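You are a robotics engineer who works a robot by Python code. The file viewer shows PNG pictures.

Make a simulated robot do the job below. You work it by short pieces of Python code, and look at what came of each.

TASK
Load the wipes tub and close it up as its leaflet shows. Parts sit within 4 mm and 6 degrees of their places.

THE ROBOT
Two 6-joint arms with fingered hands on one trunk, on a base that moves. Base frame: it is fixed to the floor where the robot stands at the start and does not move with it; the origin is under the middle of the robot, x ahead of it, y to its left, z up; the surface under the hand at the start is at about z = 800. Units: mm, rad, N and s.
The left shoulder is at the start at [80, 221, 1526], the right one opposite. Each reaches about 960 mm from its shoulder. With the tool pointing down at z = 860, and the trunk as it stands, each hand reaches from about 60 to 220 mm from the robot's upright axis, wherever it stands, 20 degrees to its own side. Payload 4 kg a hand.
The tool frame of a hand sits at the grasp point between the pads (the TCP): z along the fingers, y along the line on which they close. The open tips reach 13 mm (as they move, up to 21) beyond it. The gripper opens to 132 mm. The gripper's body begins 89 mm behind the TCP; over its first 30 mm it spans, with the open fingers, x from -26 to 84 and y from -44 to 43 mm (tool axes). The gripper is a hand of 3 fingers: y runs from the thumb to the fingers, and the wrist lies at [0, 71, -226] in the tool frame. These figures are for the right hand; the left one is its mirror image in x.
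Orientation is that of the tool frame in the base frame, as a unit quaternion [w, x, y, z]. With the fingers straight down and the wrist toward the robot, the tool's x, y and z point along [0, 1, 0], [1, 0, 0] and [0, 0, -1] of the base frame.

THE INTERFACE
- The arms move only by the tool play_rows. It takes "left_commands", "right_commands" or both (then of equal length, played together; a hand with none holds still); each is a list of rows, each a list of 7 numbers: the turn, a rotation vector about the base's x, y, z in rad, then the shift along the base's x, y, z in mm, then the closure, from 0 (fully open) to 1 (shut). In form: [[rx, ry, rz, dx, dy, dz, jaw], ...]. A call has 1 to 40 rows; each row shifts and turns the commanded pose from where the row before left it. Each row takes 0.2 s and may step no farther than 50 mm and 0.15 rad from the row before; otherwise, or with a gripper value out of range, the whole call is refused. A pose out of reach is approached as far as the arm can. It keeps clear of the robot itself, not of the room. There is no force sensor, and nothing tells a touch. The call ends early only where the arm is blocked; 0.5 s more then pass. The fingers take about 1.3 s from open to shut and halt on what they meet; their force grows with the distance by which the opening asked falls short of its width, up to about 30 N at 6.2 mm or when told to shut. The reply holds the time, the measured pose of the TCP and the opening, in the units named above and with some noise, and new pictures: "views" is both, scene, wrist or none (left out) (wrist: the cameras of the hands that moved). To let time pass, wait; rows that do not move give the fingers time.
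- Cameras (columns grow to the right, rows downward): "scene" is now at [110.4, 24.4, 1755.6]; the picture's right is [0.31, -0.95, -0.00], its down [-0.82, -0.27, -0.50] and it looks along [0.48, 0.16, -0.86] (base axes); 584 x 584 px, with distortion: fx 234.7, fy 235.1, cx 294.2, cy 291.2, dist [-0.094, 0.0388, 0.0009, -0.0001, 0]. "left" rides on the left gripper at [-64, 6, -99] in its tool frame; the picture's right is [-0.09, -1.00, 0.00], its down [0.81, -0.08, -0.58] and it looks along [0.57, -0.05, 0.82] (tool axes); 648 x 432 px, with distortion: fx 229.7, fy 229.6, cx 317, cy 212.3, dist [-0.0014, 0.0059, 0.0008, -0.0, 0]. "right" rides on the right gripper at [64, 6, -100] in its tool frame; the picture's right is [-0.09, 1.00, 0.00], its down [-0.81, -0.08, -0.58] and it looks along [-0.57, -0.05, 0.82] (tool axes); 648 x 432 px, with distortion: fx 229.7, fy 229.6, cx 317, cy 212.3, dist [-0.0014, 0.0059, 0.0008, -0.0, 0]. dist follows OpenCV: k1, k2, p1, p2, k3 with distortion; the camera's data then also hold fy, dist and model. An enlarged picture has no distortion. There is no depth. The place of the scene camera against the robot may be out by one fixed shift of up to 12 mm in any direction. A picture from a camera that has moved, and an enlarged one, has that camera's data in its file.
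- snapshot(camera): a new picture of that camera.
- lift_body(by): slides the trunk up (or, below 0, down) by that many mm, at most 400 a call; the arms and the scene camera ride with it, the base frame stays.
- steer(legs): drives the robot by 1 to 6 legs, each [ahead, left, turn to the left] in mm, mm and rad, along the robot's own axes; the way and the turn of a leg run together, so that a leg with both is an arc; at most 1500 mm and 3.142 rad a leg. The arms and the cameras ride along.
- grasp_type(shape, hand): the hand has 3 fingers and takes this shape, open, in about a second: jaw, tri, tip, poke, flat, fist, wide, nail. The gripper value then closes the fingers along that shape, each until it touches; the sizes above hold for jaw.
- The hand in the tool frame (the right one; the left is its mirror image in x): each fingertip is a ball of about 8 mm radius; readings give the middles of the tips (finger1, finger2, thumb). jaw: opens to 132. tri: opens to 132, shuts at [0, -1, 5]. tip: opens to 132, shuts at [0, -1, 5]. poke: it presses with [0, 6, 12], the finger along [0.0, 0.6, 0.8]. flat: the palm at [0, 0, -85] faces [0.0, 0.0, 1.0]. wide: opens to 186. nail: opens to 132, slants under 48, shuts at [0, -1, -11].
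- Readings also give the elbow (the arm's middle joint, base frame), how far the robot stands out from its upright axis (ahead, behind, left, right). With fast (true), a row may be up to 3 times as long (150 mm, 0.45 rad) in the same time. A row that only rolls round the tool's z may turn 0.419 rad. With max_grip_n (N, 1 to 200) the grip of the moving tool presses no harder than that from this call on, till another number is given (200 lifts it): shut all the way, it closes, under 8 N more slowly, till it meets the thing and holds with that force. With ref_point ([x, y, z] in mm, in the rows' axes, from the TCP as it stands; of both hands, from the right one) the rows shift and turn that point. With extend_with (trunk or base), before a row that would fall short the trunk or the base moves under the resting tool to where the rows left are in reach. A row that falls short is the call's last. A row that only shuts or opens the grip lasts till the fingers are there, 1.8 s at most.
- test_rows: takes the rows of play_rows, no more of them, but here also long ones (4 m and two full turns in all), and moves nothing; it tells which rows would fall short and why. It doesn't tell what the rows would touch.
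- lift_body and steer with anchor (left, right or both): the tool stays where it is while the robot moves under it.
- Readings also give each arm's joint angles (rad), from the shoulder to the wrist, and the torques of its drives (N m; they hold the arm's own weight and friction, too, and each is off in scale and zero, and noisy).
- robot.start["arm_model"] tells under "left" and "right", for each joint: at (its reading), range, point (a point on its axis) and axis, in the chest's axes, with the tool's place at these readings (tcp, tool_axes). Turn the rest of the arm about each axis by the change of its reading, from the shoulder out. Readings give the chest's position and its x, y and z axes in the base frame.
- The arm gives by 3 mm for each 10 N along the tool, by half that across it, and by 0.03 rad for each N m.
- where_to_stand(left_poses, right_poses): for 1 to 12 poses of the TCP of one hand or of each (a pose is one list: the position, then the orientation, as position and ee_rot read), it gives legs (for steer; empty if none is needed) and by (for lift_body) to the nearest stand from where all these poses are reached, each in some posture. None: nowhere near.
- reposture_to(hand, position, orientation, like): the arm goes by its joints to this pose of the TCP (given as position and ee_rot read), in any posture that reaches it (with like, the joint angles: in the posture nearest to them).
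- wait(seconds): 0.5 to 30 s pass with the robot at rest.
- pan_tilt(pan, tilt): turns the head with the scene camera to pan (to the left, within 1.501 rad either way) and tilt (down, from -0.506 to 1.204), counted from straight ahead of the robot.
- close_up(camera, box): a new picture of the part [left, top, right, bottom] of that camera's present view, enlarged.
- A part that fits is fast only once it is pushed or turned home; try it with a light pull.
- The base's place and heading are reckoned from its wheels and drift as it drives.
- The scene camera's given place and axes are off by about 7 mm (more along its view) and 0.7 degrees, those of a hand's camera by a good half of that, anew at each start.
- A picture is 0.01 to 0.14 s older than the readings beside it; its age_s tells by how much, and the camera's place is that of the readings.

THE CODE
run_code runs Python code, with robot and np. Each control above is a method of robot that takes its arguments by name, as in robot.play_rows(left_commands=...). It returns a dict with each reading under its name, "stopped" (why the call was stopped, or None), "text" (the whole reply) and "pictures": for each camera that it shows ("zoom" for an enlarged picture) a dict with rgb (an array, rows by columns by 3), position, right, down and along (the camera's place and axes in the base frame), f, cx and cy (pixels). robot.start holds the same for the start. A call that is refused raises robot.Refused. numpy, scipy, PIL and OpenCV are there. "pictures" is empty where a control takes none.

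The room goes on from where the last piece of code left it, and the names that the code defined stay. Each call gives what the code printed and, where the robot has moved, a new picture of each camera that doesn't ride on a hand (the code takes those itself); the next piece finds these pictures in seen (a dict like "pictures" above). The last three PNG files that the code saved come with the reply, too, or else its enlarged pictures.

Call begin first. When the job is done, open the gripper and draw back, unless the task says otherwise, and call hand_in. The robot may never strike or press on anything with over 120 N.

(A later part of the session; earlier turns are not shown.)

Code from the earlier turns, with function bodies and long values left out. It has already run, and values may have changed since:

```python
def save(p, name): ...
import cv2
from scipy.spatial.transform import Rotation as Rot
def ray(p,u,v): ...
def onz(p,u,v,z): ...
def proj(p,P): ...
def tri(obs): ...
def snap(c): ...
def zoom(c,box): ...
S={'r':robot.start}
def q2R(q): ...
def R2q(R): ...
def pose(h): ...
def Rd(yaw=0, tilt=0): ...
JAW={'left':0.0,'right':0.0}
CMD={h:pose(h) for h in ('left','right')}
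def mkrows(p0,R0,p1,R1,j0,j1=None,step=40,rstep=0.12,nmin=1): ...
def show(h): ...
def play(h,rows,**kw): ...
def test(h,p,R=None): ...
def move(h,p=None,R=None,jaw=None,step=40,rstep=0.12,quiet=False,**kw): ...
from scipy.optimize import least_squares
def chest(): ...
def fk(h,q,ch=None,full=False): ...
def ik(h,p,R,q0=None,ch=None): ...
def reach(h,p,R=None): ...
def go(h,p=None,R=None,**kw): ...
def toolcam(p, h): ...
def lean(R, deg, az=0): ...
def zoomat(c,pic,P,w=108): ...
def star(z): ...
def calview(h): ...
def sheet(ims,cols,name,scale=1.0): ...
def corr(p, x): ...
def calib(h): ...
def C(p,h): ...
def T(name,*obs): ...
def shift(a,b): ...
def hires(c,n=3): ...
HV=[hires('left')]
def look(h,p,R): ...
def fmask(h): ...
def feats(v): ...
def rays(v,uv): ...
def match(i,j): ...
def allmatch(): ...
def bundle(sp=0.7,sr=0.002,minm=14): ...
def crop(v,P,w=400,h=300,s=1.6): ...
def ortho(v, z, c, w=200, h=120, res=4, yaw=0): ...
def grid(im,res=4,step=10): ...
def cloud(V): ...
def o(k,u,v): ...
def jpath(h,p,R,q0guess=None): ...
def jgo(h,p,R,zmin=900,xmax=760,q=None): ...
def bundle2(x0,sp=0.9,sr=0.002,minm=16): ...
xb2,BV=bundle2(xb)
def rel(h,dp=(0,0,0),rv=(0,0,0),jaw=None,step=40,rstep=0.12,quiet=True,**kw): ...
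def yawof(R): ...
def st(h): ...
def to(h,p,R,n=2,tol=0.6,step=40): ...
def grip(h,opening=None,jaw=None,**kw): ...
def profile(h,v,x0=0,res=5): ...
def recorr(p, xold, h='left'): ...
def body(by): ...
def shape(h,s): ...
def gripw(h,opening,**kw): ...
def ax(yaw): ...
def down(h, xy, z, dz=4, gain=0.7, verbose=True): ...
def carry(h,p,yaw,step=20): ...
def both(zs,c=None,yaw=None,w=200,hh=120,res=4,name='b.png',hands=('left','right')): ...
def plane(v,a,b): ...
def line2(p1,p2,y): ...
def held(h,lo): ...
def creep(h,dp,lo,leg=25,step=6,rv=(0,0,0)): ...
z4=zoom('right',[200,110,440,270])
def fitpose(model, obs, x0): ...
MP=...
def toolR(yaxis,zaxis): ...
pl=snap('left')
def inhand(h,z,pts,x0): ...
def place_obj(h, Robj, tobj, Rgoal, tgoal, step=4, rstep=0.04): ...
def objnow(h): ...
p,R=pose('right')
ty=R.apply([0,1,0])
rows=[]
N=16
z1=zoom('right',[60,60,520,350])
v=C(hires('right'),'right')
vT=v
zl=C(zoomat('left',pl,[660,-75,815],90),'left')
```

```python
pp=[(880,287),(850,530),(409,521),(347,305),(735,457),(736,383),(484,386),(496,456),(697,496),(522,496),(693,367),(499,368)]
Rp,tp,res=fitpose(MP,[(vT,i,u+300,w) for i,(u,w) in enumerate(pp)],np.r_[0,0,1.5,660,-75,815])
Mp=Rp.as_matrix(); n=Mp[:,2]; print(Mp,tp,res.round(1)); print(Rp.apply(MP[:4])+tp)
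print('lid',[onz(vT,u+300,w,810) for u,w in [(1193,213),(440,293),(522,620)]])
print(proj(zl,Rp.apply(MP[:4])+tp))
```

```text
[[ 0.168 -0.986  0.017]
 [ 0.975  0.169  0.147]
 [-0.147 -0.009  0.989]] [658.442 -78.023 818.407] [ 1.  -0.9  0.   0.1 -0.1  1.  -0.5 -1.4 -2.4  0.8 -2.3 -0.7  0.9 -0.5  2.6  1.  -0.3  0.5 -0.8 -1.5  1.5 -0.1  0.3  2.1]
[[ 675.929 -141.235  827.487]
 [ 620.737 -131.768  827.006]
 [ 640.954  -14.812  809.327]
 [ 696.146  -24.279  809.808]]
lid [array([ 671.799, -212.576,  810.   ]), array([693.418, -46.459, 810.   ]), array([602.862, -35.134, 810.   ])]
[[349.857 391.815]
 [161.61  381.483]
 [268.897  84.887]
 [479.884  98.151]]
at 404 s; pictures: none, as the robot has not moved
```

```python
# camera in the tool frame
p,R=pose('right'); vv=C(snap('right'),'right')
CT=dict(position=R.inv().apply(vv['position']-p),right=R.inv().apply(vv['right']),down=R.inv().apply(vv['down']),along=R.inv().apply(vv['along'])); print(CT)
zt=dict(z4); zt.update(CT)
big=cv2.resize(z4['rgb'],None,fx=2.5,fy=2.5,interpolation=cv2.INTER_CUBIC); big=(255*(big/255.)**0.6).astype(np.uint8)
for t in [[11.5,22.9,5.2],[-11.8,23.1,5.3],[-0.1,-26.4,4.3]]:
    P=np.array(t); d=P-zt['position']; d/=np.linalg.norm(d); e1=np.cross(d,[0,0,1]);e1/=np.linalg.norm(e1);e2=np.cross(d,e1); th=np.linspace(0,6.29,40)
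    cv2.polylines(big,[(proj(zt,P+8*(np.outer(np.cos(th),e1)+np.outer(np.sin(th),e2)))*2.5+0.75).round().astype(np.int32)],True,(255,255,0),1)
save(dict(rgb=big),'a.png')
```

```text
{'position': array([  63.789,    7.376, -100.798]), 'right': array([-0.085,  0.996, -0.003]), 'down': array([-0.813, -0.071, -0.577]), 'along': array([-0.576, -0.047,  0.816])}
at 404 s; pictures: a.png
```

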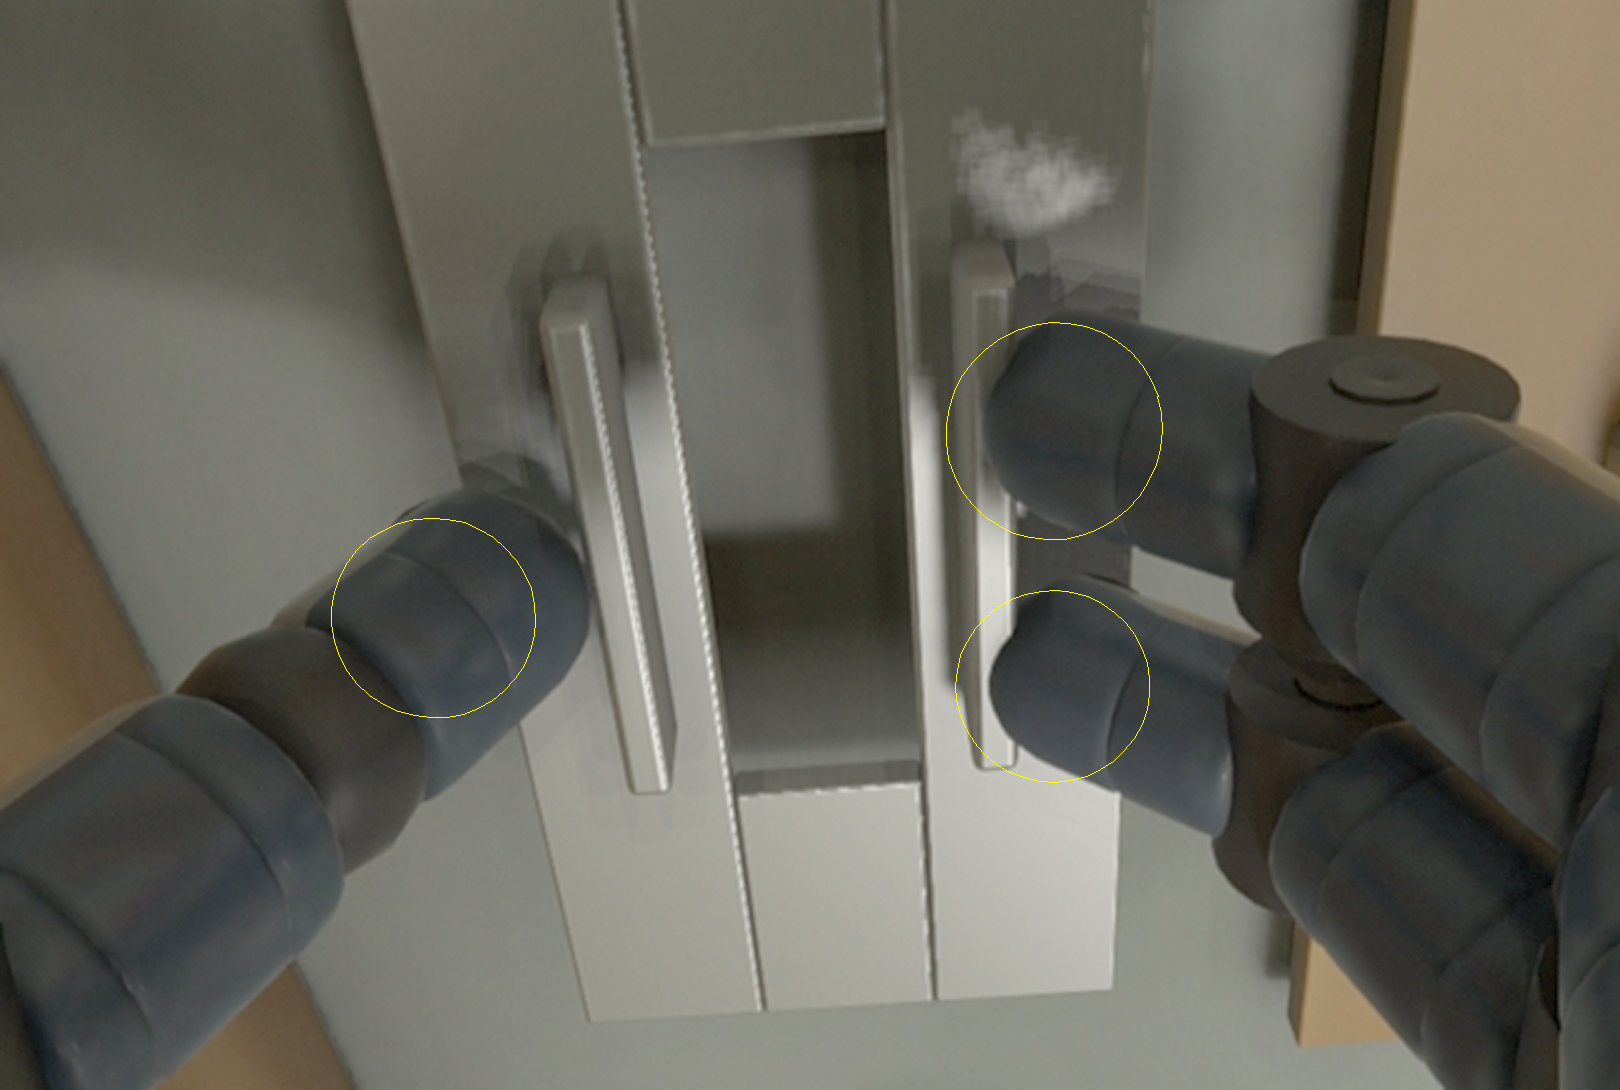

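```python
pp={2:(1113,989),3:(589,1022),4:(884,128),5:(652,146),6:(740,796),7:(919,785),8:(990,290),9:(998,768),10:(567,326),11:(651,792)}
x0=np.r_[Rot.from_matrix(np.diag([-1,1,-1.])).as_rotvec(),0,0,15]
R_,t_,res=fitpose(MP,[(zt,i,(u-.75)/2.5,(w-.75)/2.5) for i,(u,w) in pp.items()],x0); print(R_.as_matrix(),t_,res.round(1))
grip('right',33); S['r']=robot.wait(seconds=1)
z=zoom('right',[200,110,440,270]); zt2=dict(z); zt2.update(CT); big=(255*(z['rgb']/255.)**0.6).astype(np.uint8)
print(z['f'],z['cx'],z['cy'],z4['f'],z4['cx'],z4['cy'],S['r']['right_fingertips'])
for t in S['r']['right_fingertips']:
    P=np.array(t); d=P-zt['position']; d/=np.linalg.norm(d); e1=np.cross(d,[0,0,1]);e1/=np.linalg.norm(e1);e2=np.cross(d,e1); th=np.linspace(0,6.29,40)
    cv2.polylines(big,[(proj(zt2,P+8*(np.outer(np.cos(th),e1)+np.outer(np.sin(th),e2)))).round().astype(np.int32)],True,(255,255,0),1)
save(dict(rgb=big),'a.png')
```

```text
[[-1.     0.002 -0.009]
 [ 0.002  1.    -0.005]
 [ 0.009 -0.005 -1.   ]] [ 1.831  3.401 14.157] [ 0.5 -0.  -0.3 -0.6  3.2  2.4 -3.   4.  -2.3 -1.3  1.7 -2.   0.2 -3.  -0.5  1.8 -0.2 -3.2  0.7  1.6]
jaw 0.750 open 31.0 [[10.8, 23.5, 6.4], [-11.8, 24.4, 4.8], [-0.5, -24.9, 3.8]]
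619.9 315.8 278.4 619.9 315.8 278.4 [[10.8, 23.5, 6.4], [-12.4, 23.8, 6.2], [0.3, -25.5, 4.0]]
at 406 s; pictures: scene, a.png
```

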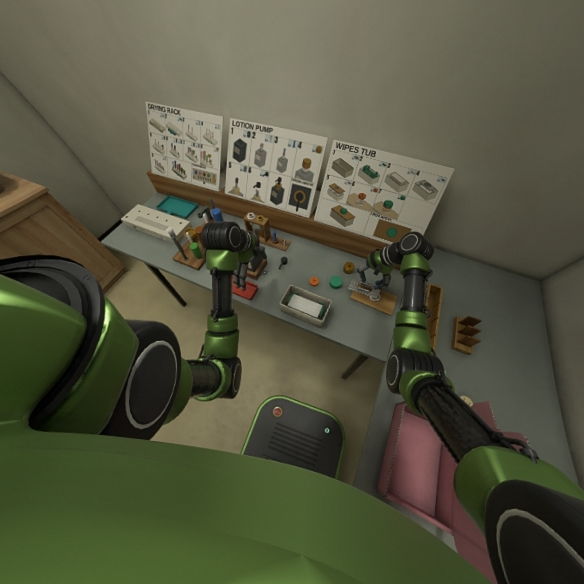

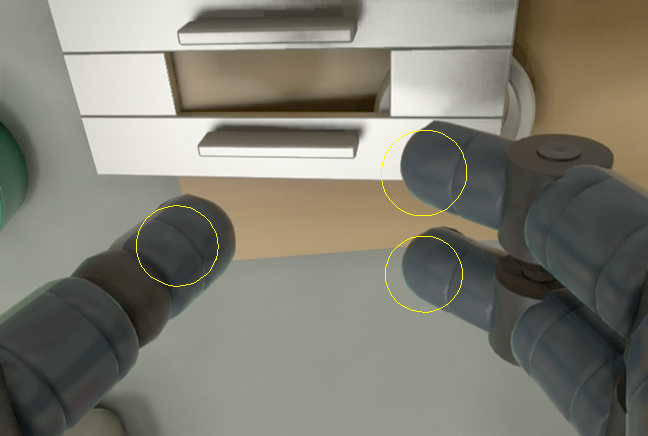

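```python
grip('right',jaw=0.0); S['r']=robot.wait(seconds=1)
v=hires('right'); ims=[]
for u in (HV[17],v):
    w=C(u,'right'); p,R=u['pose']; im=(255*(w['rgb']/255.)**0.6).astype(np.uint8)
    print(R.inv().apply(w['position']-p),R.inv().apply(w['along']),R.inv().apply(w['right']))
    for t in S['r']['right_fingertips']:
        P=p+R.apply(t); d=(P-w['position']); d/=np.linalg.norm(d); e1=np.cross(d,[0,0,1]);e1/=np.linalg.norm(e1);e2=np.cross(d,e1); th=np.linspace(0,6.29,40)
        cv2.polylines(im,[proj(w,P+8*(np.outer(np.cos(th),e1)+np.outer(np.sin(th),e2))).round().astype(np.int32)],True,(255,255,0),1)
    ims.append(im[380:900,300:1700])
sheet(ims,1,'b.png'); print(S['r']['right_fingertips'])
```

```text
jaw 0.000 open 131.2 [[11.4, 73.9, 5.7], [-11.8, 73.8, 5.6], [0.9, -75.1, 3.7]]
[  64.174    3.805 -100.092] [-0.578 -0.046  0.814] [-0.087  0.996 -0.006]
[  63.69     7.39  -100.799] [-0.576 -0.047  0.816] [-0.085  0.996 -0.003]
[[11.4, 73.9, 5.7], [-11.8, 73.8, 5.6], [-0.2, -74.5, 3.5]]
at 409 s; pictures: scene, b.png
```

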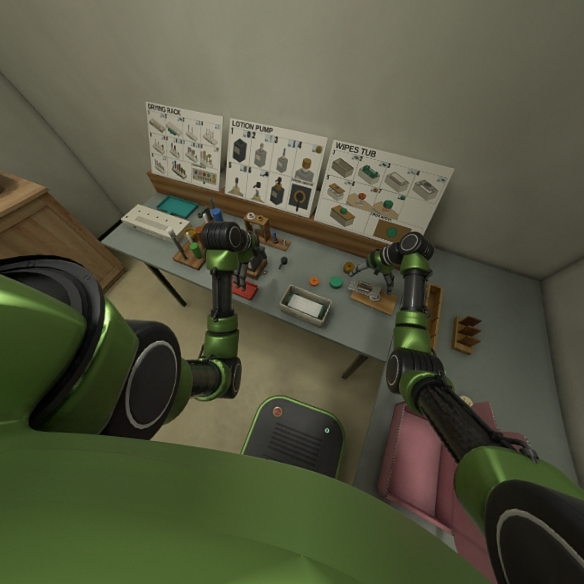

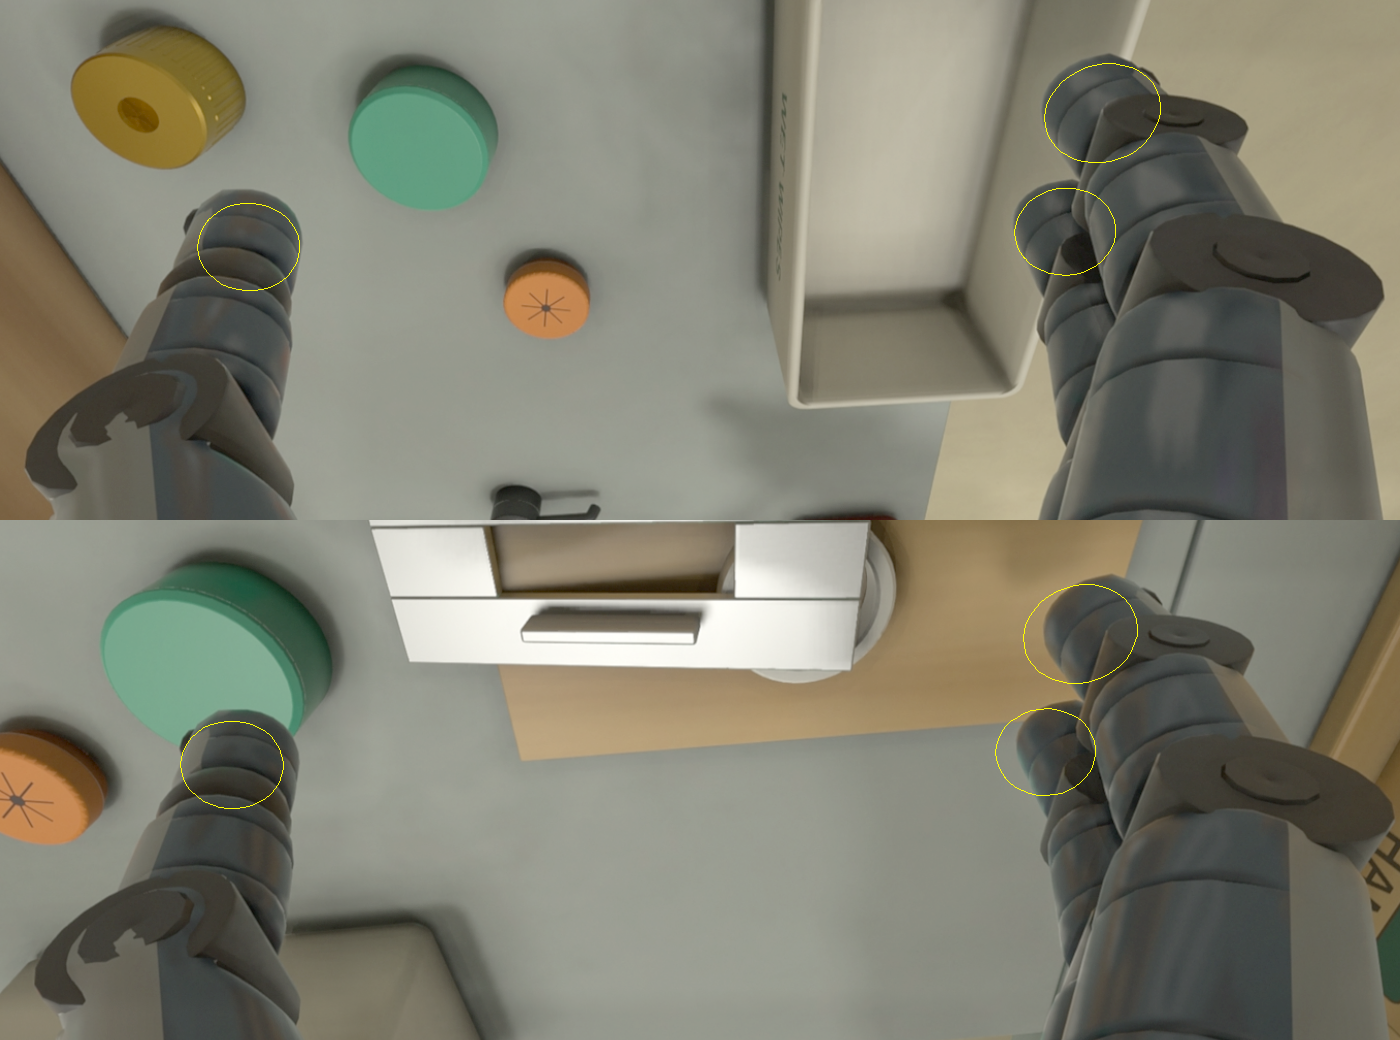

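```python
for h in ('left','right'):
    A=[];B=[]
    for v,b in zip(HV,BV):
        if v['h']!=h: continue
        p,R=v['pose']; w=C(v,h)
        A.append(R.inv().apply(w['position']-p)); B.append(R.inv().apply(b['position']-p))
    A=np.array(A);B=np.array(B)
    print(h,'stated cam - reading',A.mean(0),A.std(0),'| fitted cam - reading',B.mean(0),B.std(0),'| fitted - stated',(B-A).std(0))
    print(A.round(1).T)
```

```text
left stated cam - reading [-67.867   4.351 -99.648] [0.982 0.425 0.854] | fitted cam - reading [-67.975   4.289 -99.637] [0.734 0.298 0.563] | fitted - stated [0.551 0.446 0.768]
[[ -66.8  -67.7  -68.8  -69.1  -69.1  -69.1  -68.1  -67.9  -66.1  -67.5  -66.8  -67.2]
 [   4.1    4.7    3.2    4.5    4.5    4.2    4.4    4.8    4.1    4.4    4.6    4.8]
 [ -99.4  -98.8 -100.8  -98.9 -101.6  -99.6 -100.1  -99.2  -98.4  -99.1  -99.7 -100.1]]
right stated cam - reading [  62.603    4.38  -100.052] [1.086 0.99  0.602] | fitted cam - reading [  62.595    4.374 -100.063] [0.388 0.888 0.535] | fitted - stated [0.942 0.878 0.588]
[[  60.7   62.6   62.4   62.4   63.9   64.2   62.1]
 [   4.9    6.1    4.1    5.2    2.9    3.8    3.7]
 [ -99.6 -101.2  -99.9 -100.5  -99.2 -100.1 -100. ]]
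at 409 s; pictures: none, as the robot has not moved
```

```python
CTS={}
for h in ('left','right'):
    Ps=[];Rs=[]
    for v,b in zip(HV,BV):
        if v['h']!=h: continue
        p,R=v['pose']; Ps.append(R.inv().apply(b['position']-p)); Rs.append(R.inv()*Rot.from_matrix(np.array([b['right'],b['down'],b['along']]).T))
    M=Rot.concatenate(Rs).mean().as_matrix(); CTS[h]=dict(position=np.mean(Ps,0),right=M[:,0],down=M[:,1],along=M[:,2])
def viahand(z,h):
    # the picture's camera placed by the hand's reading, so that things are measured against the hand
    p,R=pose(h); c=CTS[h]; q=dict(z); q['position']=p+R.apply(c['position'])
    for k in ('right','down','along'): q[k]=R.apply(c[k])
    return q
def intool(z,h):
    q=dict(z); q.update(CTS[h]); return q
go('right',[600,-130,950],Rd(258),quiet=True)
jgo('right',[560,-130,980],Rd(170),q=[-0.2,.4,0,1.6,-0.2,-1.2,-2.7])
grip('right',38)
RG=toolR(Mp[:,1],-n)
go('right',tp+70*n,RG,quiet=True)
to('right',tp+38*n,RG); S['r']=robot.wait(seconds=0.5)
z=zoom('right',[200,20,440,280]); zA1=z
w=viahand(z,'right'); im=z['rgb'].copy()
for u in proj(w,Rp.apply(MP)+tp): cv2.drawMarker(im,tuple(int(x) for x in u),(255,0,0),cv2.MARKER_CROSS,7,1)
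save(dict(rgb=cv2.resize(im,None,fx=2,fy=2)),'a.png'); print(im.shape)
```

```text
path box [ 560.    -140.443  950.   ] [ 711.203  -22.253 1043.658] 41
right pos [ 554.3 -129.1  981.3] err [-5.7  0.9  1.3] rerr [-0.1 -0.1 -0.3] open 131.6 t 419.2 stopped None
jaw 0.712 open 36.9 [[11.8, 25.9, 5.0], [-11.8, 26.4, 4.7], [0.1, -27.8, 3.9]]
right [659.1 -72.3 856.1] yaw 170.20 z-axis [-0.014 -0.147] off [-2.4 -1.6  2.8] open 37.2 t 424.7
(436, 648, 3)
at 425 s; pictures: scene, a.png
```

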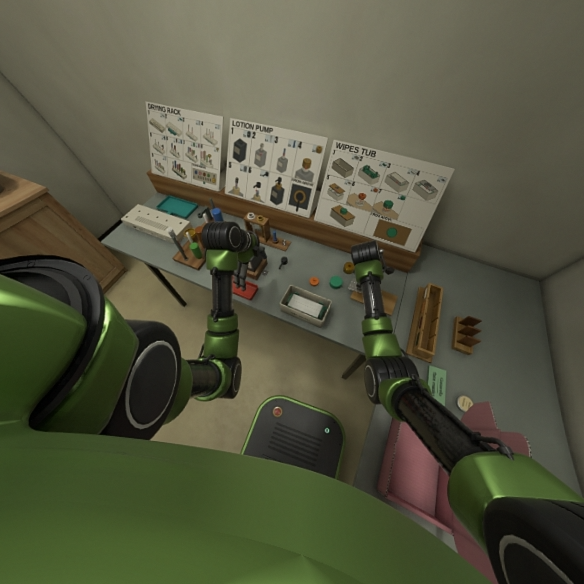

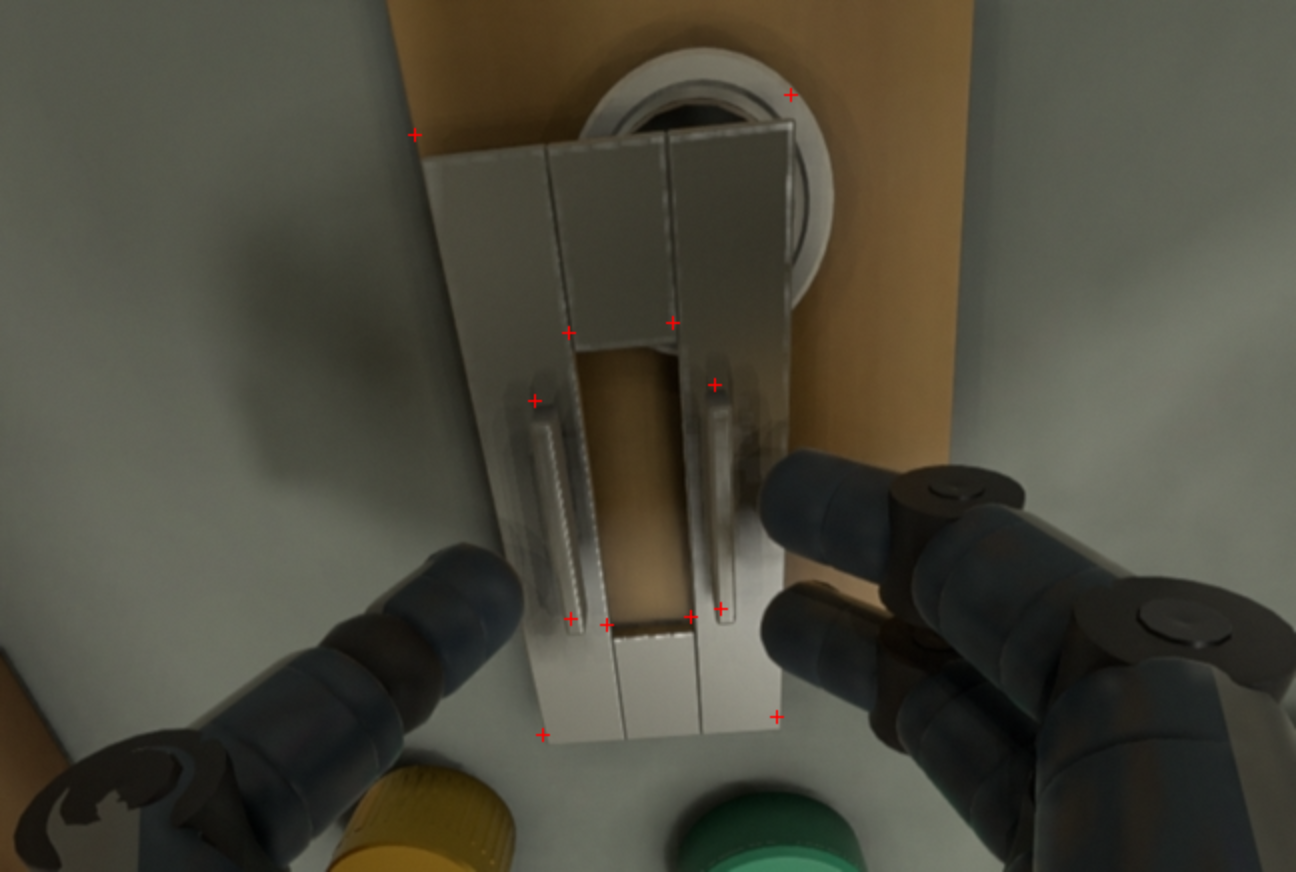

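```python
X0T=np.r_[Rot.from_matrix(np.diag([-1,1,-1.])).as_rotvec(),0,0,25]
def platetool(z,pp,s=1):
    zt=intool(z,'right'); R_,t_,res=fitpose(MP,[(zt,i,(u+.5)/s-.5,(w+.5)/s-.5) for i,(u,w) in pp.items()],X0T)
    e=np.degrees((R_*Rot.from_rotvec(X0T[:3]).inv()).as_rotvec()); print('plate in tool',t_,'turn',e.round(1),'res',np.abs(res).max().round(1)); return t_,e
t_,e=platetool(zA1,{0:(423,159),1:(793,123),2:(779,730),3:(548,744),4:(678,343),5:(576,351),6:(614,638),7:(694,633),8:(720,403),9:(726,622),10:(543,420),11:(575,633)},2)
p,R=pose('right')
rel('right',R.apply(t_-[0,0,24]),rv=R.apply(np.radians(e)),step=4,quiet=False)
z=zoom('right',[200,20,440,280]); zA2=z
save(dict(rgb=cv2.resize(z['rgb'],None,fx=2,fy=2)),'a.png')
```

```text
plate in tool [-2.486  0.075 37.973] turn [-0.3 -0.5 -0.1] res 1.1
right [657.8 -71.  841.1] yaw 170.02 z-axis [-0.019 -0.141] off [-3.8 -0.6  2. ] open 37.2 t 426.4
at 426 s; pictures: scene, a.png
```

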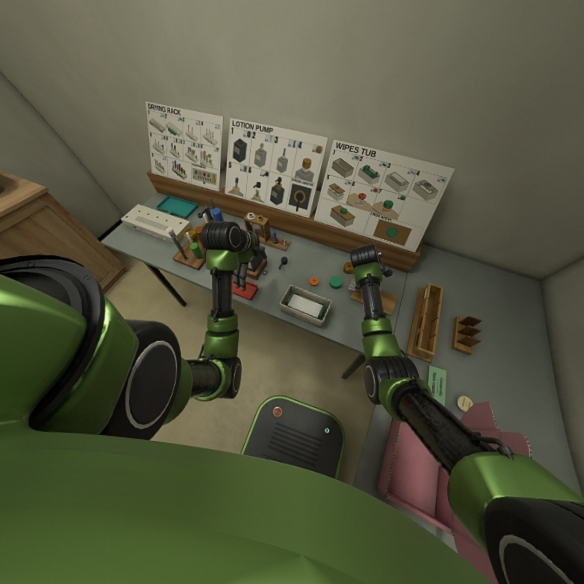

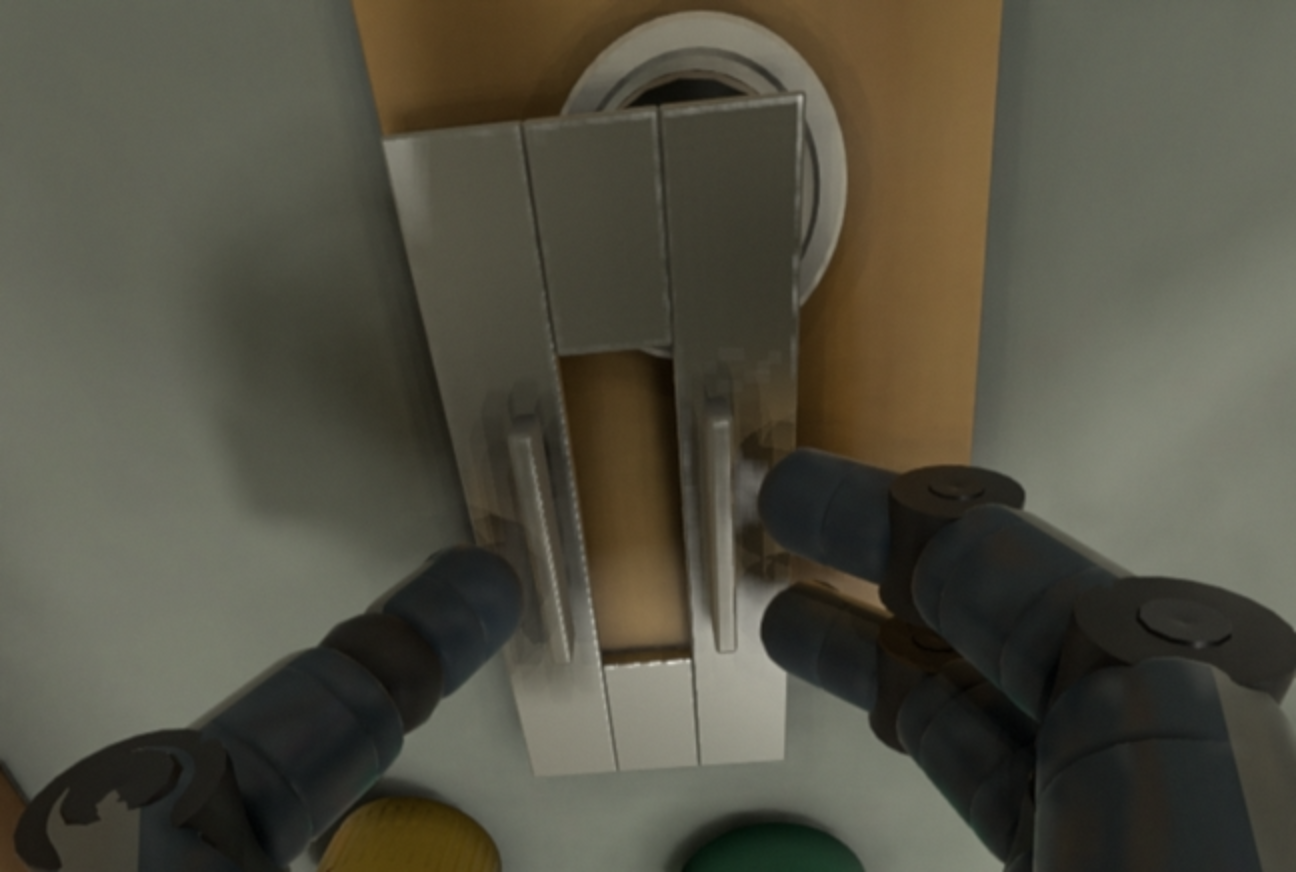

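```python
def seg(a,b,n):
    a=np.array(a,float);b=np.array(b,float); s=np.linspace(0.05,0.95,n)[:,None]; return a+(b-a)*s,np.tile((b-a)/np.linalg.norm(b-a),(n,1))
def edges(L):
    P,Tn=zip(*[seg(*l) for l in L]); return np.concatenate(P),np.concatenate(Tn)
def edgefit(v,E,x0,ranges=(10,5,3),free=None,prior=None):
    P,Tn=E; img=cv2.GaussianBlur(v['rgb'].astype(np.float32),(0,0),0.9); x=np.array(x0,float); free=list(range(6)) if free is None else free
    for rg in ranges:
        R_=Rot.from_rotvec(x[:3]); W=R_.apply(P)+x[3:]; u=proj(v,W); t=proj(v,W+R_.apply(Tn))-u; t/=np.linalg.norm(t,axis=1,keepdims=True); nn=np.c_[-t[:,1],t[:,0]]
        s=np.arange(-rg,rg+.01,0.5); g=0
        for k in (-2,0,2):
            pts=(u[:,None]+k*t[:,None]+s[None,:,None]*nn[:,None]).astype(np.float32)
            g=g+cv2.remap(img,pts[...,0],pts[...,1],cv2.INTER_LINEAR)/3
        G=np.linalg.norm(g[:,2:]-g[:,:-2],axis=2); k=np.argmax(G*(1-0.3*(s[1:-1]/rg)**2),1); d=s[1:-1][k]; gm=G[np.arange(len(k)),k]
        H,Wd=img.shape[:2]; ok=(gm>3)&(k>0)&(k<G.shape[1]-1)&(u[:,0]>3)&(u[:,0]<Wd-3)&(u[:,1]>3)&(u[:,1]<H-3)
        tgt=u+d[:,None]*nn
        def f(y):
            xx=x.copy(); xx[free]=y; r=((proj(v,Rot.from_rotvec(xx[:3]).apply(P[ok])+xx[3:])-tgt[ok])*nn[ok]).sum(1); return r
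        sres=least_squares(f,x[free],loss='cauchy',f_scale=max(0.6,rg/5),x_scale=np.array([.01]*3+[1]*3)[free]); x[free]=sres.x
    return x,float(np.median(np.abs(sres.fun))),int(ok.sum())
EP=edges([([-60,-28,0],[60,-28,0],40),([-60,28,0],[60,28,0],40),([-60,-28,0],[-60,28,0],24),([60,-28,0],[60,28,0],24),([-30,-9,0],[-30,9,0],8),([30,-9,0],[30,9,0],8)])
XP={'x':np.r_[X0T[:3],0,0,23.5]}
def trackplate(dz=None):
    z=zoom('right',[200,20,440,280]); x0=XP['x'].copy()
    if dz is not None: x0[5]=dz
    x,r,k=edgefit(intool(z,'right'),EP,x0); XP['x']=x
    e=np.degrees((Rot.from_rotvec(x[:3])*Rot.from_rotvec(X0T[:3]).inv()).as_rotvec())
    print('  plate in tool',x[3:].round(2),'turn',e.round(1),'res %.2f n %d'%(r,k),'open',S['r']['right_opening'],S['r']['right_fingertips'],'t',S['r']['clock']); return z
trackplate()
p,R=pose('right'); rel('right',R.apply([XP['x'][3],XP['x'][4]+0.4,XP['x'][5]-17]),step=2,quiet=False); trackplate(17)
p,R=pose('right'); rel('right',R.apply([0,0,3.5]),step=1.2,quiet=False); z0=trackplate(15)
grip('right',jaw=1.0,max_grip_n=7); z1=trackplate()
sheet([z0['rgb'],z1['rgb']],2,'a.png')
```

```text
plate in tool [ 1.44 -1.26 22.44] turn [-0.1  0.9 -0.2] res 0.15 n 122 open 37.2 [[11.8, 25.9, 5.0], [-11.7, 26.8, 5.6], [0.1, -27.8, 3.9]] t 426.4
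right [657.3 -73.1 835.2] yaw 170.02 z-axis [-0.019 -0.141] off [-4.8 -0.4  1.2] open 37.5 t 427.8
  plate in tool [ 0.8  -1.38 16.06] turn [-0.1  0.9 -0.3] res 0.06 n 117 open 37.5 [[12.2, 27.3, 5.4], [-11.7, 26.8, 5.6], [0.1, -27.8, 3.9]] t 427.8
right [657.7 -72.8 834.7] yaw 170.02 z-axis [-0.019 -0.141] off [-4.4  0.4  4.2] open 38.5 t 428.6
  plate in tool [ 0.55 -1.13 15.04] turn [ 1.2  0.6 -0.3] res 0.32 n 120 open 38.5 [[12.2, 27.3, 5.4], [-11.7, 26.8, 5.6], [0.1, -27.8, 3.9]] t 428.6
jaw 1.000 open 34.5 [[11.4, 23.1, 4.3], [-12.0, 21.9, 5.3], [0.1, -27.8, 3.9]]
  plate in tool [ 0.6  -2.19 15.48] turn [ 0.1  0.7 -0.4] res 0.33 n 125 open 34.5 [[11.4, 23.1, 4.3], [-12.0, 21.9, 5.3], [0.1, -27.8, 3.9]] t 429.5
at 429 s; pictures: scene, a.png
```

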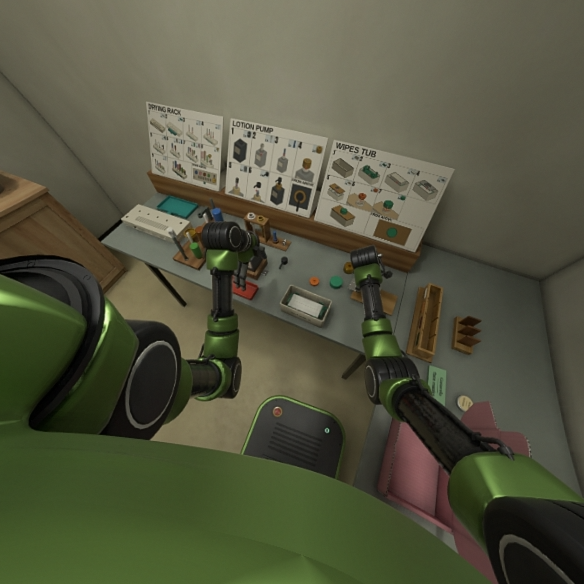

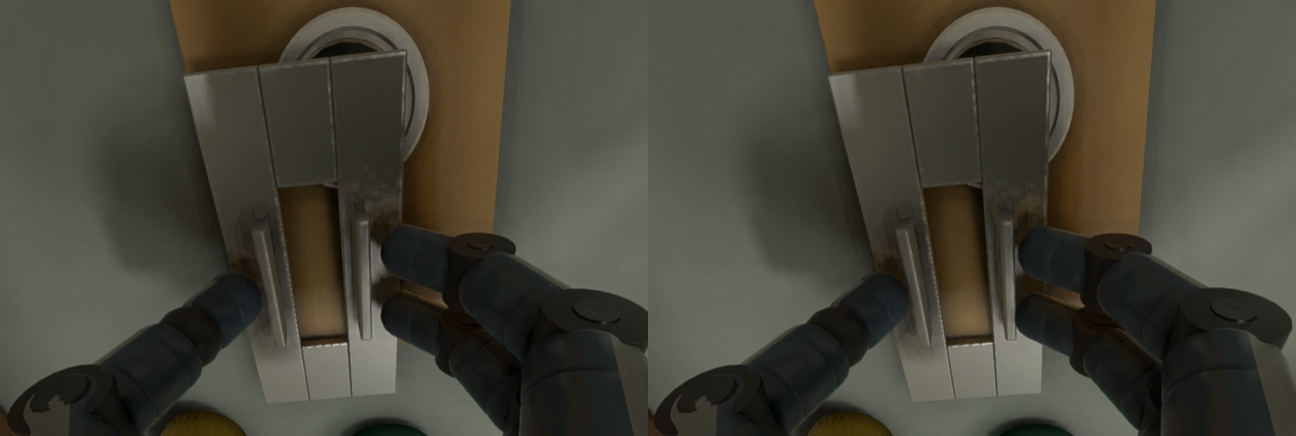

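```python
grip('right',38.5); trackplate()
p,R=pose('right'); rv=R.apply([np.radians(-3),0,0]); piv=R.apply([0,25,15])
dp=piv-Rot.from_rotvec(rv).apply(piv)+R.apply([0,-0.5,0])
rel('right',dp,rv=rv,rstep=0.02,quiet=False); z0=trackplate()
grip('right',jaw=1.0,max_grip_n=7); trackplate()
S['r']=robot.wait(seconds=1); z1=trackplate()
rel('right',[0,0,7],step=2,quiet=False); z2=trackplate()
for i in range(3):
    S['r']=robot.wait(seconds=3); z3=trackplate()
sheet([z['rgb'] for z in (z0,z1,z2,z3)],2,'a.png')
```

```text
jaw 0.708 open 41.4 [[12.1, 29.7, 5.6], [-12.3, 28.5, 4.5], [0.1, -27.8, 3.9]]
  plate in tool [ 0.44 -0.17 14.57] turn [ 1.   0.6 -0.4] res 0.23 n 113 open 41.4 [[12.1, 29.7, 5.6], [-12.3, 28.5, 4.5], [0.1, -27.8, 3.9]] t 430.5
right [660.6 -73.3 833.5] yaw 169.98 z-axis [-0.067 -0.132] off [-2.7  0.3  4.3] open 38.6 t 431.7
  plate in tool [ 0.53  0.2  14.13] turn [ 1.4  0.2 -0.4] res 0.09 n 121 open 38.6 [[12.0, 28.4, 5.6], [-12.3, 25.0, 4.3], [0.0, -26.0, 3.3]] t 431.7
jaw 1.000 open 37.9 [[12.4, 28.6, 6.2], [-12.3, 25.0, 4.3], [0.0, -26.0, 3.3]]
  plate in tool [ 0.55  0.3  13.94] turn [ 1.8  0.4 -0.4] res 0.20 n 119 open 37.9 [[12.4, 28.6, 6.2], [-12.3, 25.0, 4.3], [0.0, -26.0, 3.3]] t 432.1
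  plate in tool [ 0.52  0.57 14.19] turn [ 2.   0.5 -0.4] res 0.15 n 122 open 37.8 [[12.4, 28.6, 6.2], [-12.1, 24.2, 4.4], [0.0, -26.0, 3.3]] t 433.1
right [658.6 -73.7 835.2] yaw 169.97 z-axis [-0.07  -0.134] off [-4.7 -0.1 -1. ] open 37.3 t 434.3
  plate in tool [ 0.38  0.14 14.87] turn [ 1.5  0.6 -0.4] res 0.07 n 119 open 37.3 [[11.7, 28.3, 6.2], [-12.3, 24.5, 4.6], [0.0, -26.0, 3.3]] t 434.3
  plate in tool [ 0.38  0.11 14.85] turn [ 1.3  0.7 -0.5] res 0.09 n 122 open 37.3 [[11.7, 28.3, 6.2], [-12.3, 24.5, 4.6], [0.0, -26.0, 3.3]] t 437.3
  plate in tool [ 0.38  0.09 14.88] turn [ 1.4  0.6 -0.5] res 0.08 n 122 open 37.3 [[11.7, 28.3, 6.2], [-12.3, 24.5, 4.6], [0.0, -26.0, 3.3]] t 440.3
  plate in tool [ 0.38  0.1  14.87] turn [ 1.4  0.7 -0.5] res 0.07 n 122 open 37.3 [[11.7, 28.3, 6.2], [-12.3, 24.5, 4.6], [0.0, -26.0, 3.3]] t 443.3
at 443 s; pictures: scene, a.png
```

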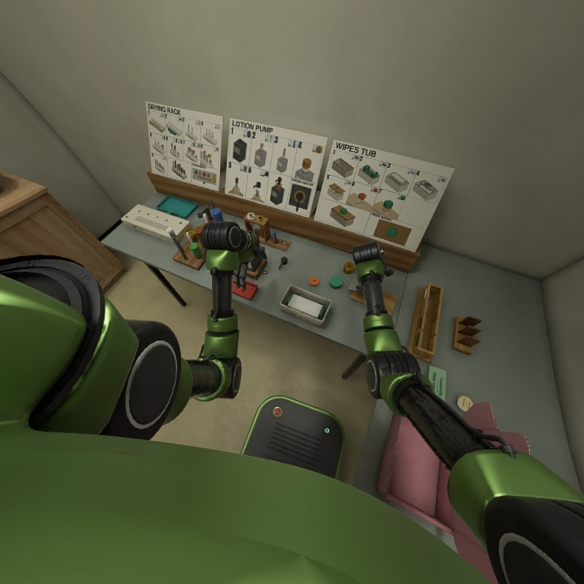

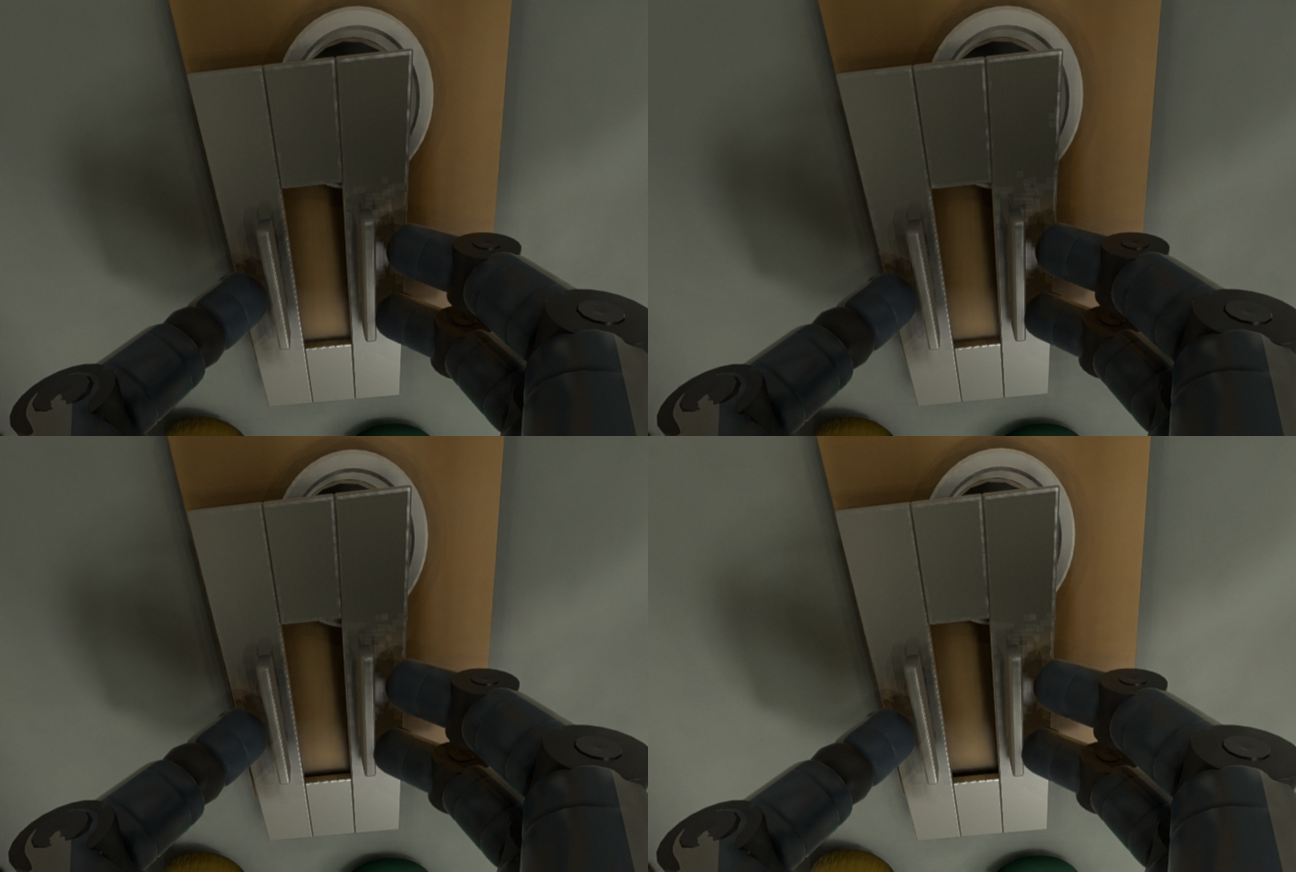

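```python
def platenow():
    p,R=pose('right'); return R*Rot.from_rotvec(XP['x'][:3]),p+R.apply(XP['x'][3:])
rel('right',[0,0,6],step=2); held('right',28)
Ro,to_=platenow(); print(to_)
place_obj('right',Ro,to_,Rot.from_euler('z',82,degrees=True),[650,-95,827],step=4,rstep=0.02); held('right',28); trackplate()
for i in range(5):
    rel('right',[-35,0,0],step=9); held('right',28)
    rel('right',[35,0,0],step=9); held('right',28)
    rel('right',[0,-25,0],step=9); held('right',28)
    rel('right',[0,25,0],step=9); held('right',28); z=trackplate()
save(z,'a.png')
```

```text
[659.621 -76.331 828.154]
right [647.5 -96.2 841.6] yaw 171.25 z-axis [-0.026  0.018] off [-5.5 -1.8  0.3] open 37.3 t 446.6
  plate in tool [ 0.38  0.07 15.12] turn [ 1.1  0.4 -0.6] res 0.10 n 122 open 37.3 [[11.7, 28.3, 6.2], [-12.3, 24.5, 4.6], [0.0, -26.0, 3.3]] t 446.6
  plate in tool [ 0.38 -0.07 15.7 ] turn [ 0.8  0.1 -0.7] res 0.39 n 120 open 37.3 [[11.7, 28.3, 6.2], [-12.3, 24.5, 4.6], [0.0, -26.0, 3.3]] t 452.0
Traceback (most recent call last):
  File "code110", line 9, in <module>
    rel('right',[35,0,0],step=9); held('right',28)
                                  ~~~~^^^^^^^^^^^^
  File "code86", line 4, in held
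    if o<lo: raise RuntimeError('lost it: opening %.1f'%o)
             ^^^^^^^^^^^^^^^^^^^^^^^^^^^^^^^^^^^^^^^^^^^^^
RuntimeError: lost it: opening 23.7
at 455 s; pictures: scene, 1107_zoom.png, 1112_zoom.png
```

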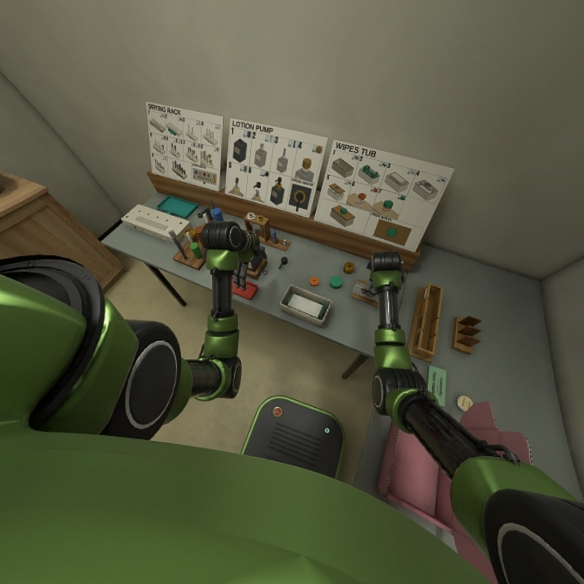

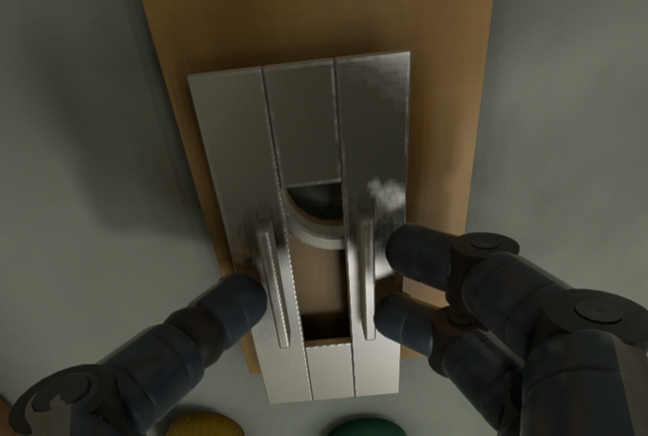

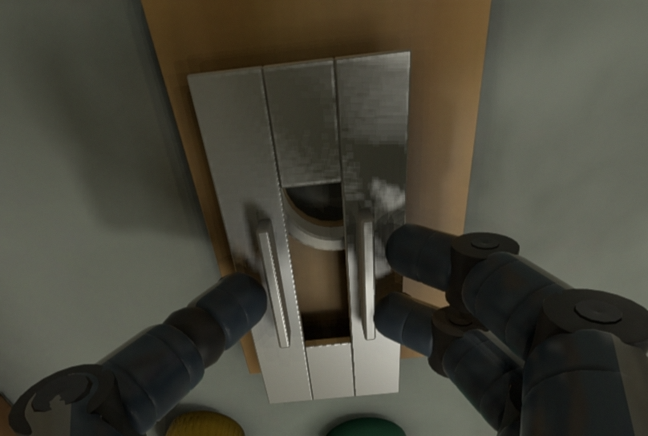

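```python
st('right'); print(S['r']['right_fingertips'])
z0=zoom('right',[200,20,440,280])
rel('right',[0,0,18],step=6,jaw=None,quiet=False)
grip('right',40)
z1=zoom('right',[200,20,440,280])
sheet([z0['rgb'],z1['rgb'],zoomat('left',pl,[650,-95,815],80)['rgb']],2,'a.png')
```

```text
right [647.  -95.  846.9] yaw 171.41 z-axis [-0.03   0.014] off [-6.  -0.6  5.6] open 23.7 t 454.6
[[11.3, 20.3, 4.0], [-11.7, 15.7, 3.9], [0.2, -14.5, 2.3]]
right [649.5 -95.1 861.8] yaw 171.25 z-axis [-0.025  0.013] off [-3.5 -0.7  2.5] open 9.8 t 455.7
jaw 0.697 open 39.4 [[12.1, 28.1, 5.8], [-11.7, 28.1, 5.3], [0.2, -29.2, 4.1]]
at 457 s; pictures: scene, a.png
```

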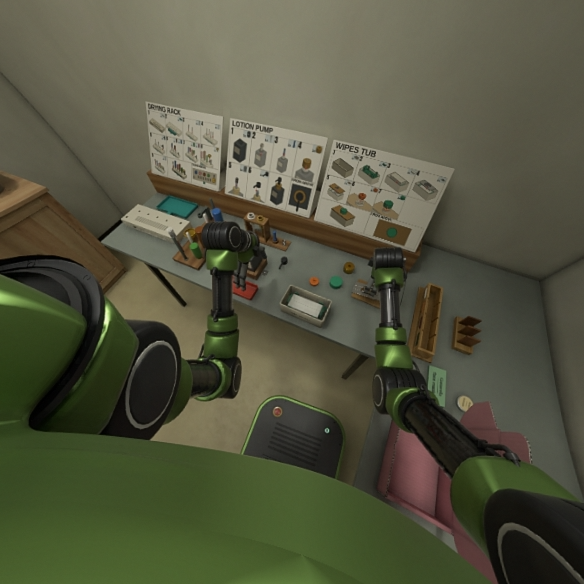

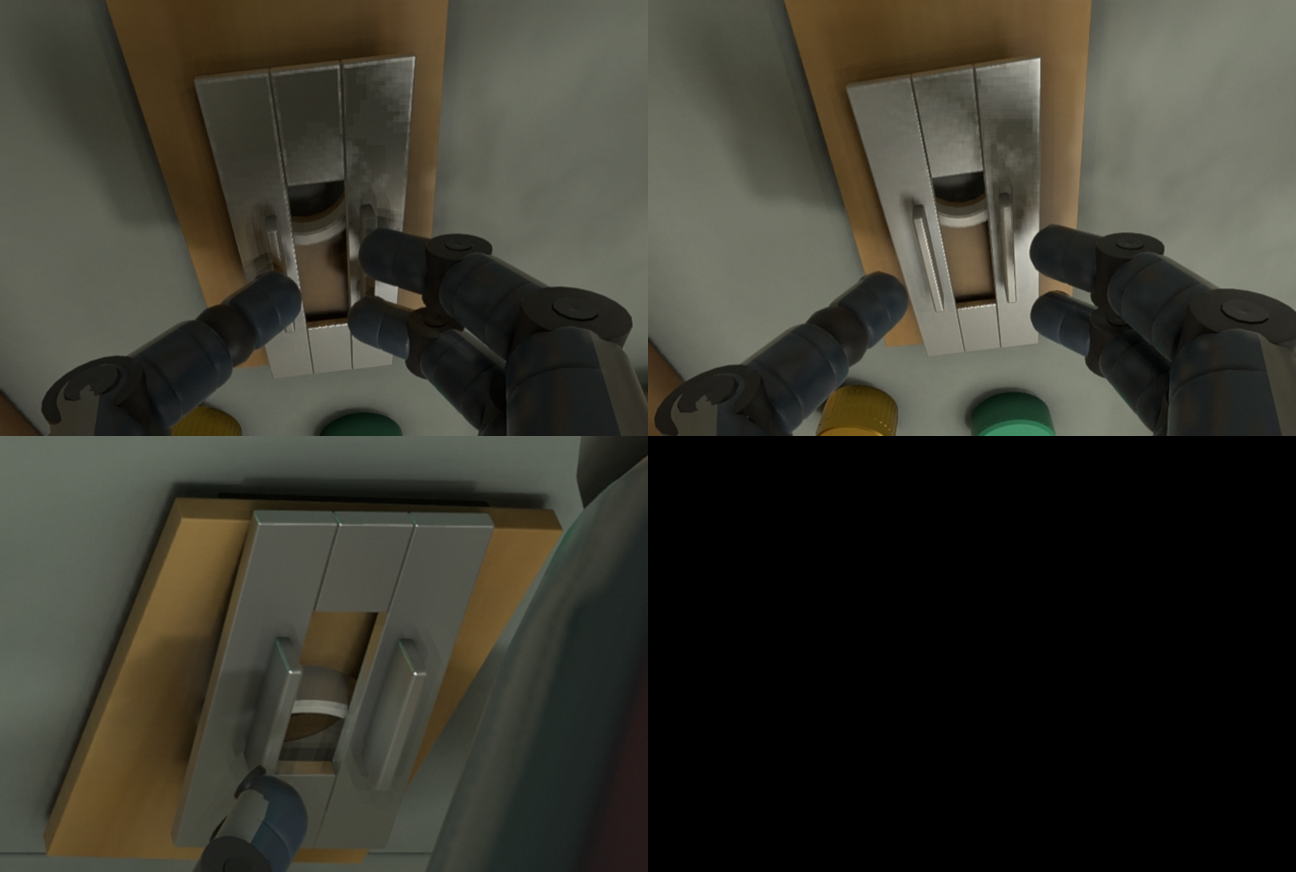

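```python
zA1=zoom('right',[200,20,440,280])
t_,e=platetool(z1,{0:(199,86),1:(392,58),2:(390,346),3:(281,357),4:(335,173),5:(283,179),6:(308,307),7:(347,303),8:(357,197),9:(364,300),10:(269,207),11:(293,308)})
XP['x']=np.r_[(Rot.from_rotvec(np.radians(e))*Rot.from_rotvec(X0T[:3])).as_rotvec(),t_]; trackplate()
def alignplate(dz,tilt=-2.0,step=4):
    p,R=pose('right'); D=Rot.from_rotvec(XP['x'][:3])*Rot.from_rotvec(X0T[:3]).inv()*Rot.from_euler('x',tilt,degrees=True)
    rel('right',R.apply(XP['x'][3:]-D.apply([0,-0.3,dz])),rv=R.apply(D.as_rotvec()),step=step,rstep=0.04,quiet=False)
    XP['x']=np.r_[(Rot.from_euler('x',-tilt,degrees=True)*Rot.from_rotvec(X0T[:3])).as_rotvec(),0,0,dz]
    return trackplate()
z=alignplate(24); grip('right',37); z=alignplate(18,step=2); save(z,'a.png'); print(platenow()[1],platenow()[0].as_matrix())
```

```text
plate in tool [-1.948 -0.045 42.326] turn [ 0.6  6.5 -2.4] res 5.0
  plate in tool [-1.69 -0.2  40.15] turn [ 1.1  9.2 -2.4] res 0.14 n 130 open 39.4 [[12.1, 28.1, 5.8], [-11.7, 28.1, 5.3], [0.2, -29.2, 4.1]] t 456.5
right [651.2 -90.1 843.2] yaw 173.29 z-axis [-0.066 -0.139] off [-2.4 -1.3  0.4] open 39.8 t 458.0
  plate in tool [ 0.49  0.4  22.56] turn [ 2.3  0.3 -0.1] res 0.32 n 125 open 39.8 [[12.1, 28.1, 5.8], [-11.7, 28.1, 5.3], [0.2, -29.2, 4.1]] t 458.0
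jaw 0.719 open 37.6 [[11.8, 26.6, 4.7], [-12.1, 25.6, 4.5], [0.1, -26.9, 4.2]]
right [647.7 -91.8 840. ] yaw 173.97 z-axis [-0.055 -0.144] off [-4.8 -2.1  1.6] open 37.5 t 459.9
  plate in tool [-0.46 -1.11 18.01] turn [2.  0.  0.5] res 0.21 n 124 open 37.5 [[11.2, 25.8, 4.8], [-12.1, 25.6, 4.5], [-0.2, -27.9, 3.4]] t 459.9
[647.851 -94.055 822.091] [[ 0.106 -0.994  0.021]
 [ 0.983  0.108  0.148]
 [-0.15   0.005  0.989]]
at 460 s; pictures: scene, a.png
```

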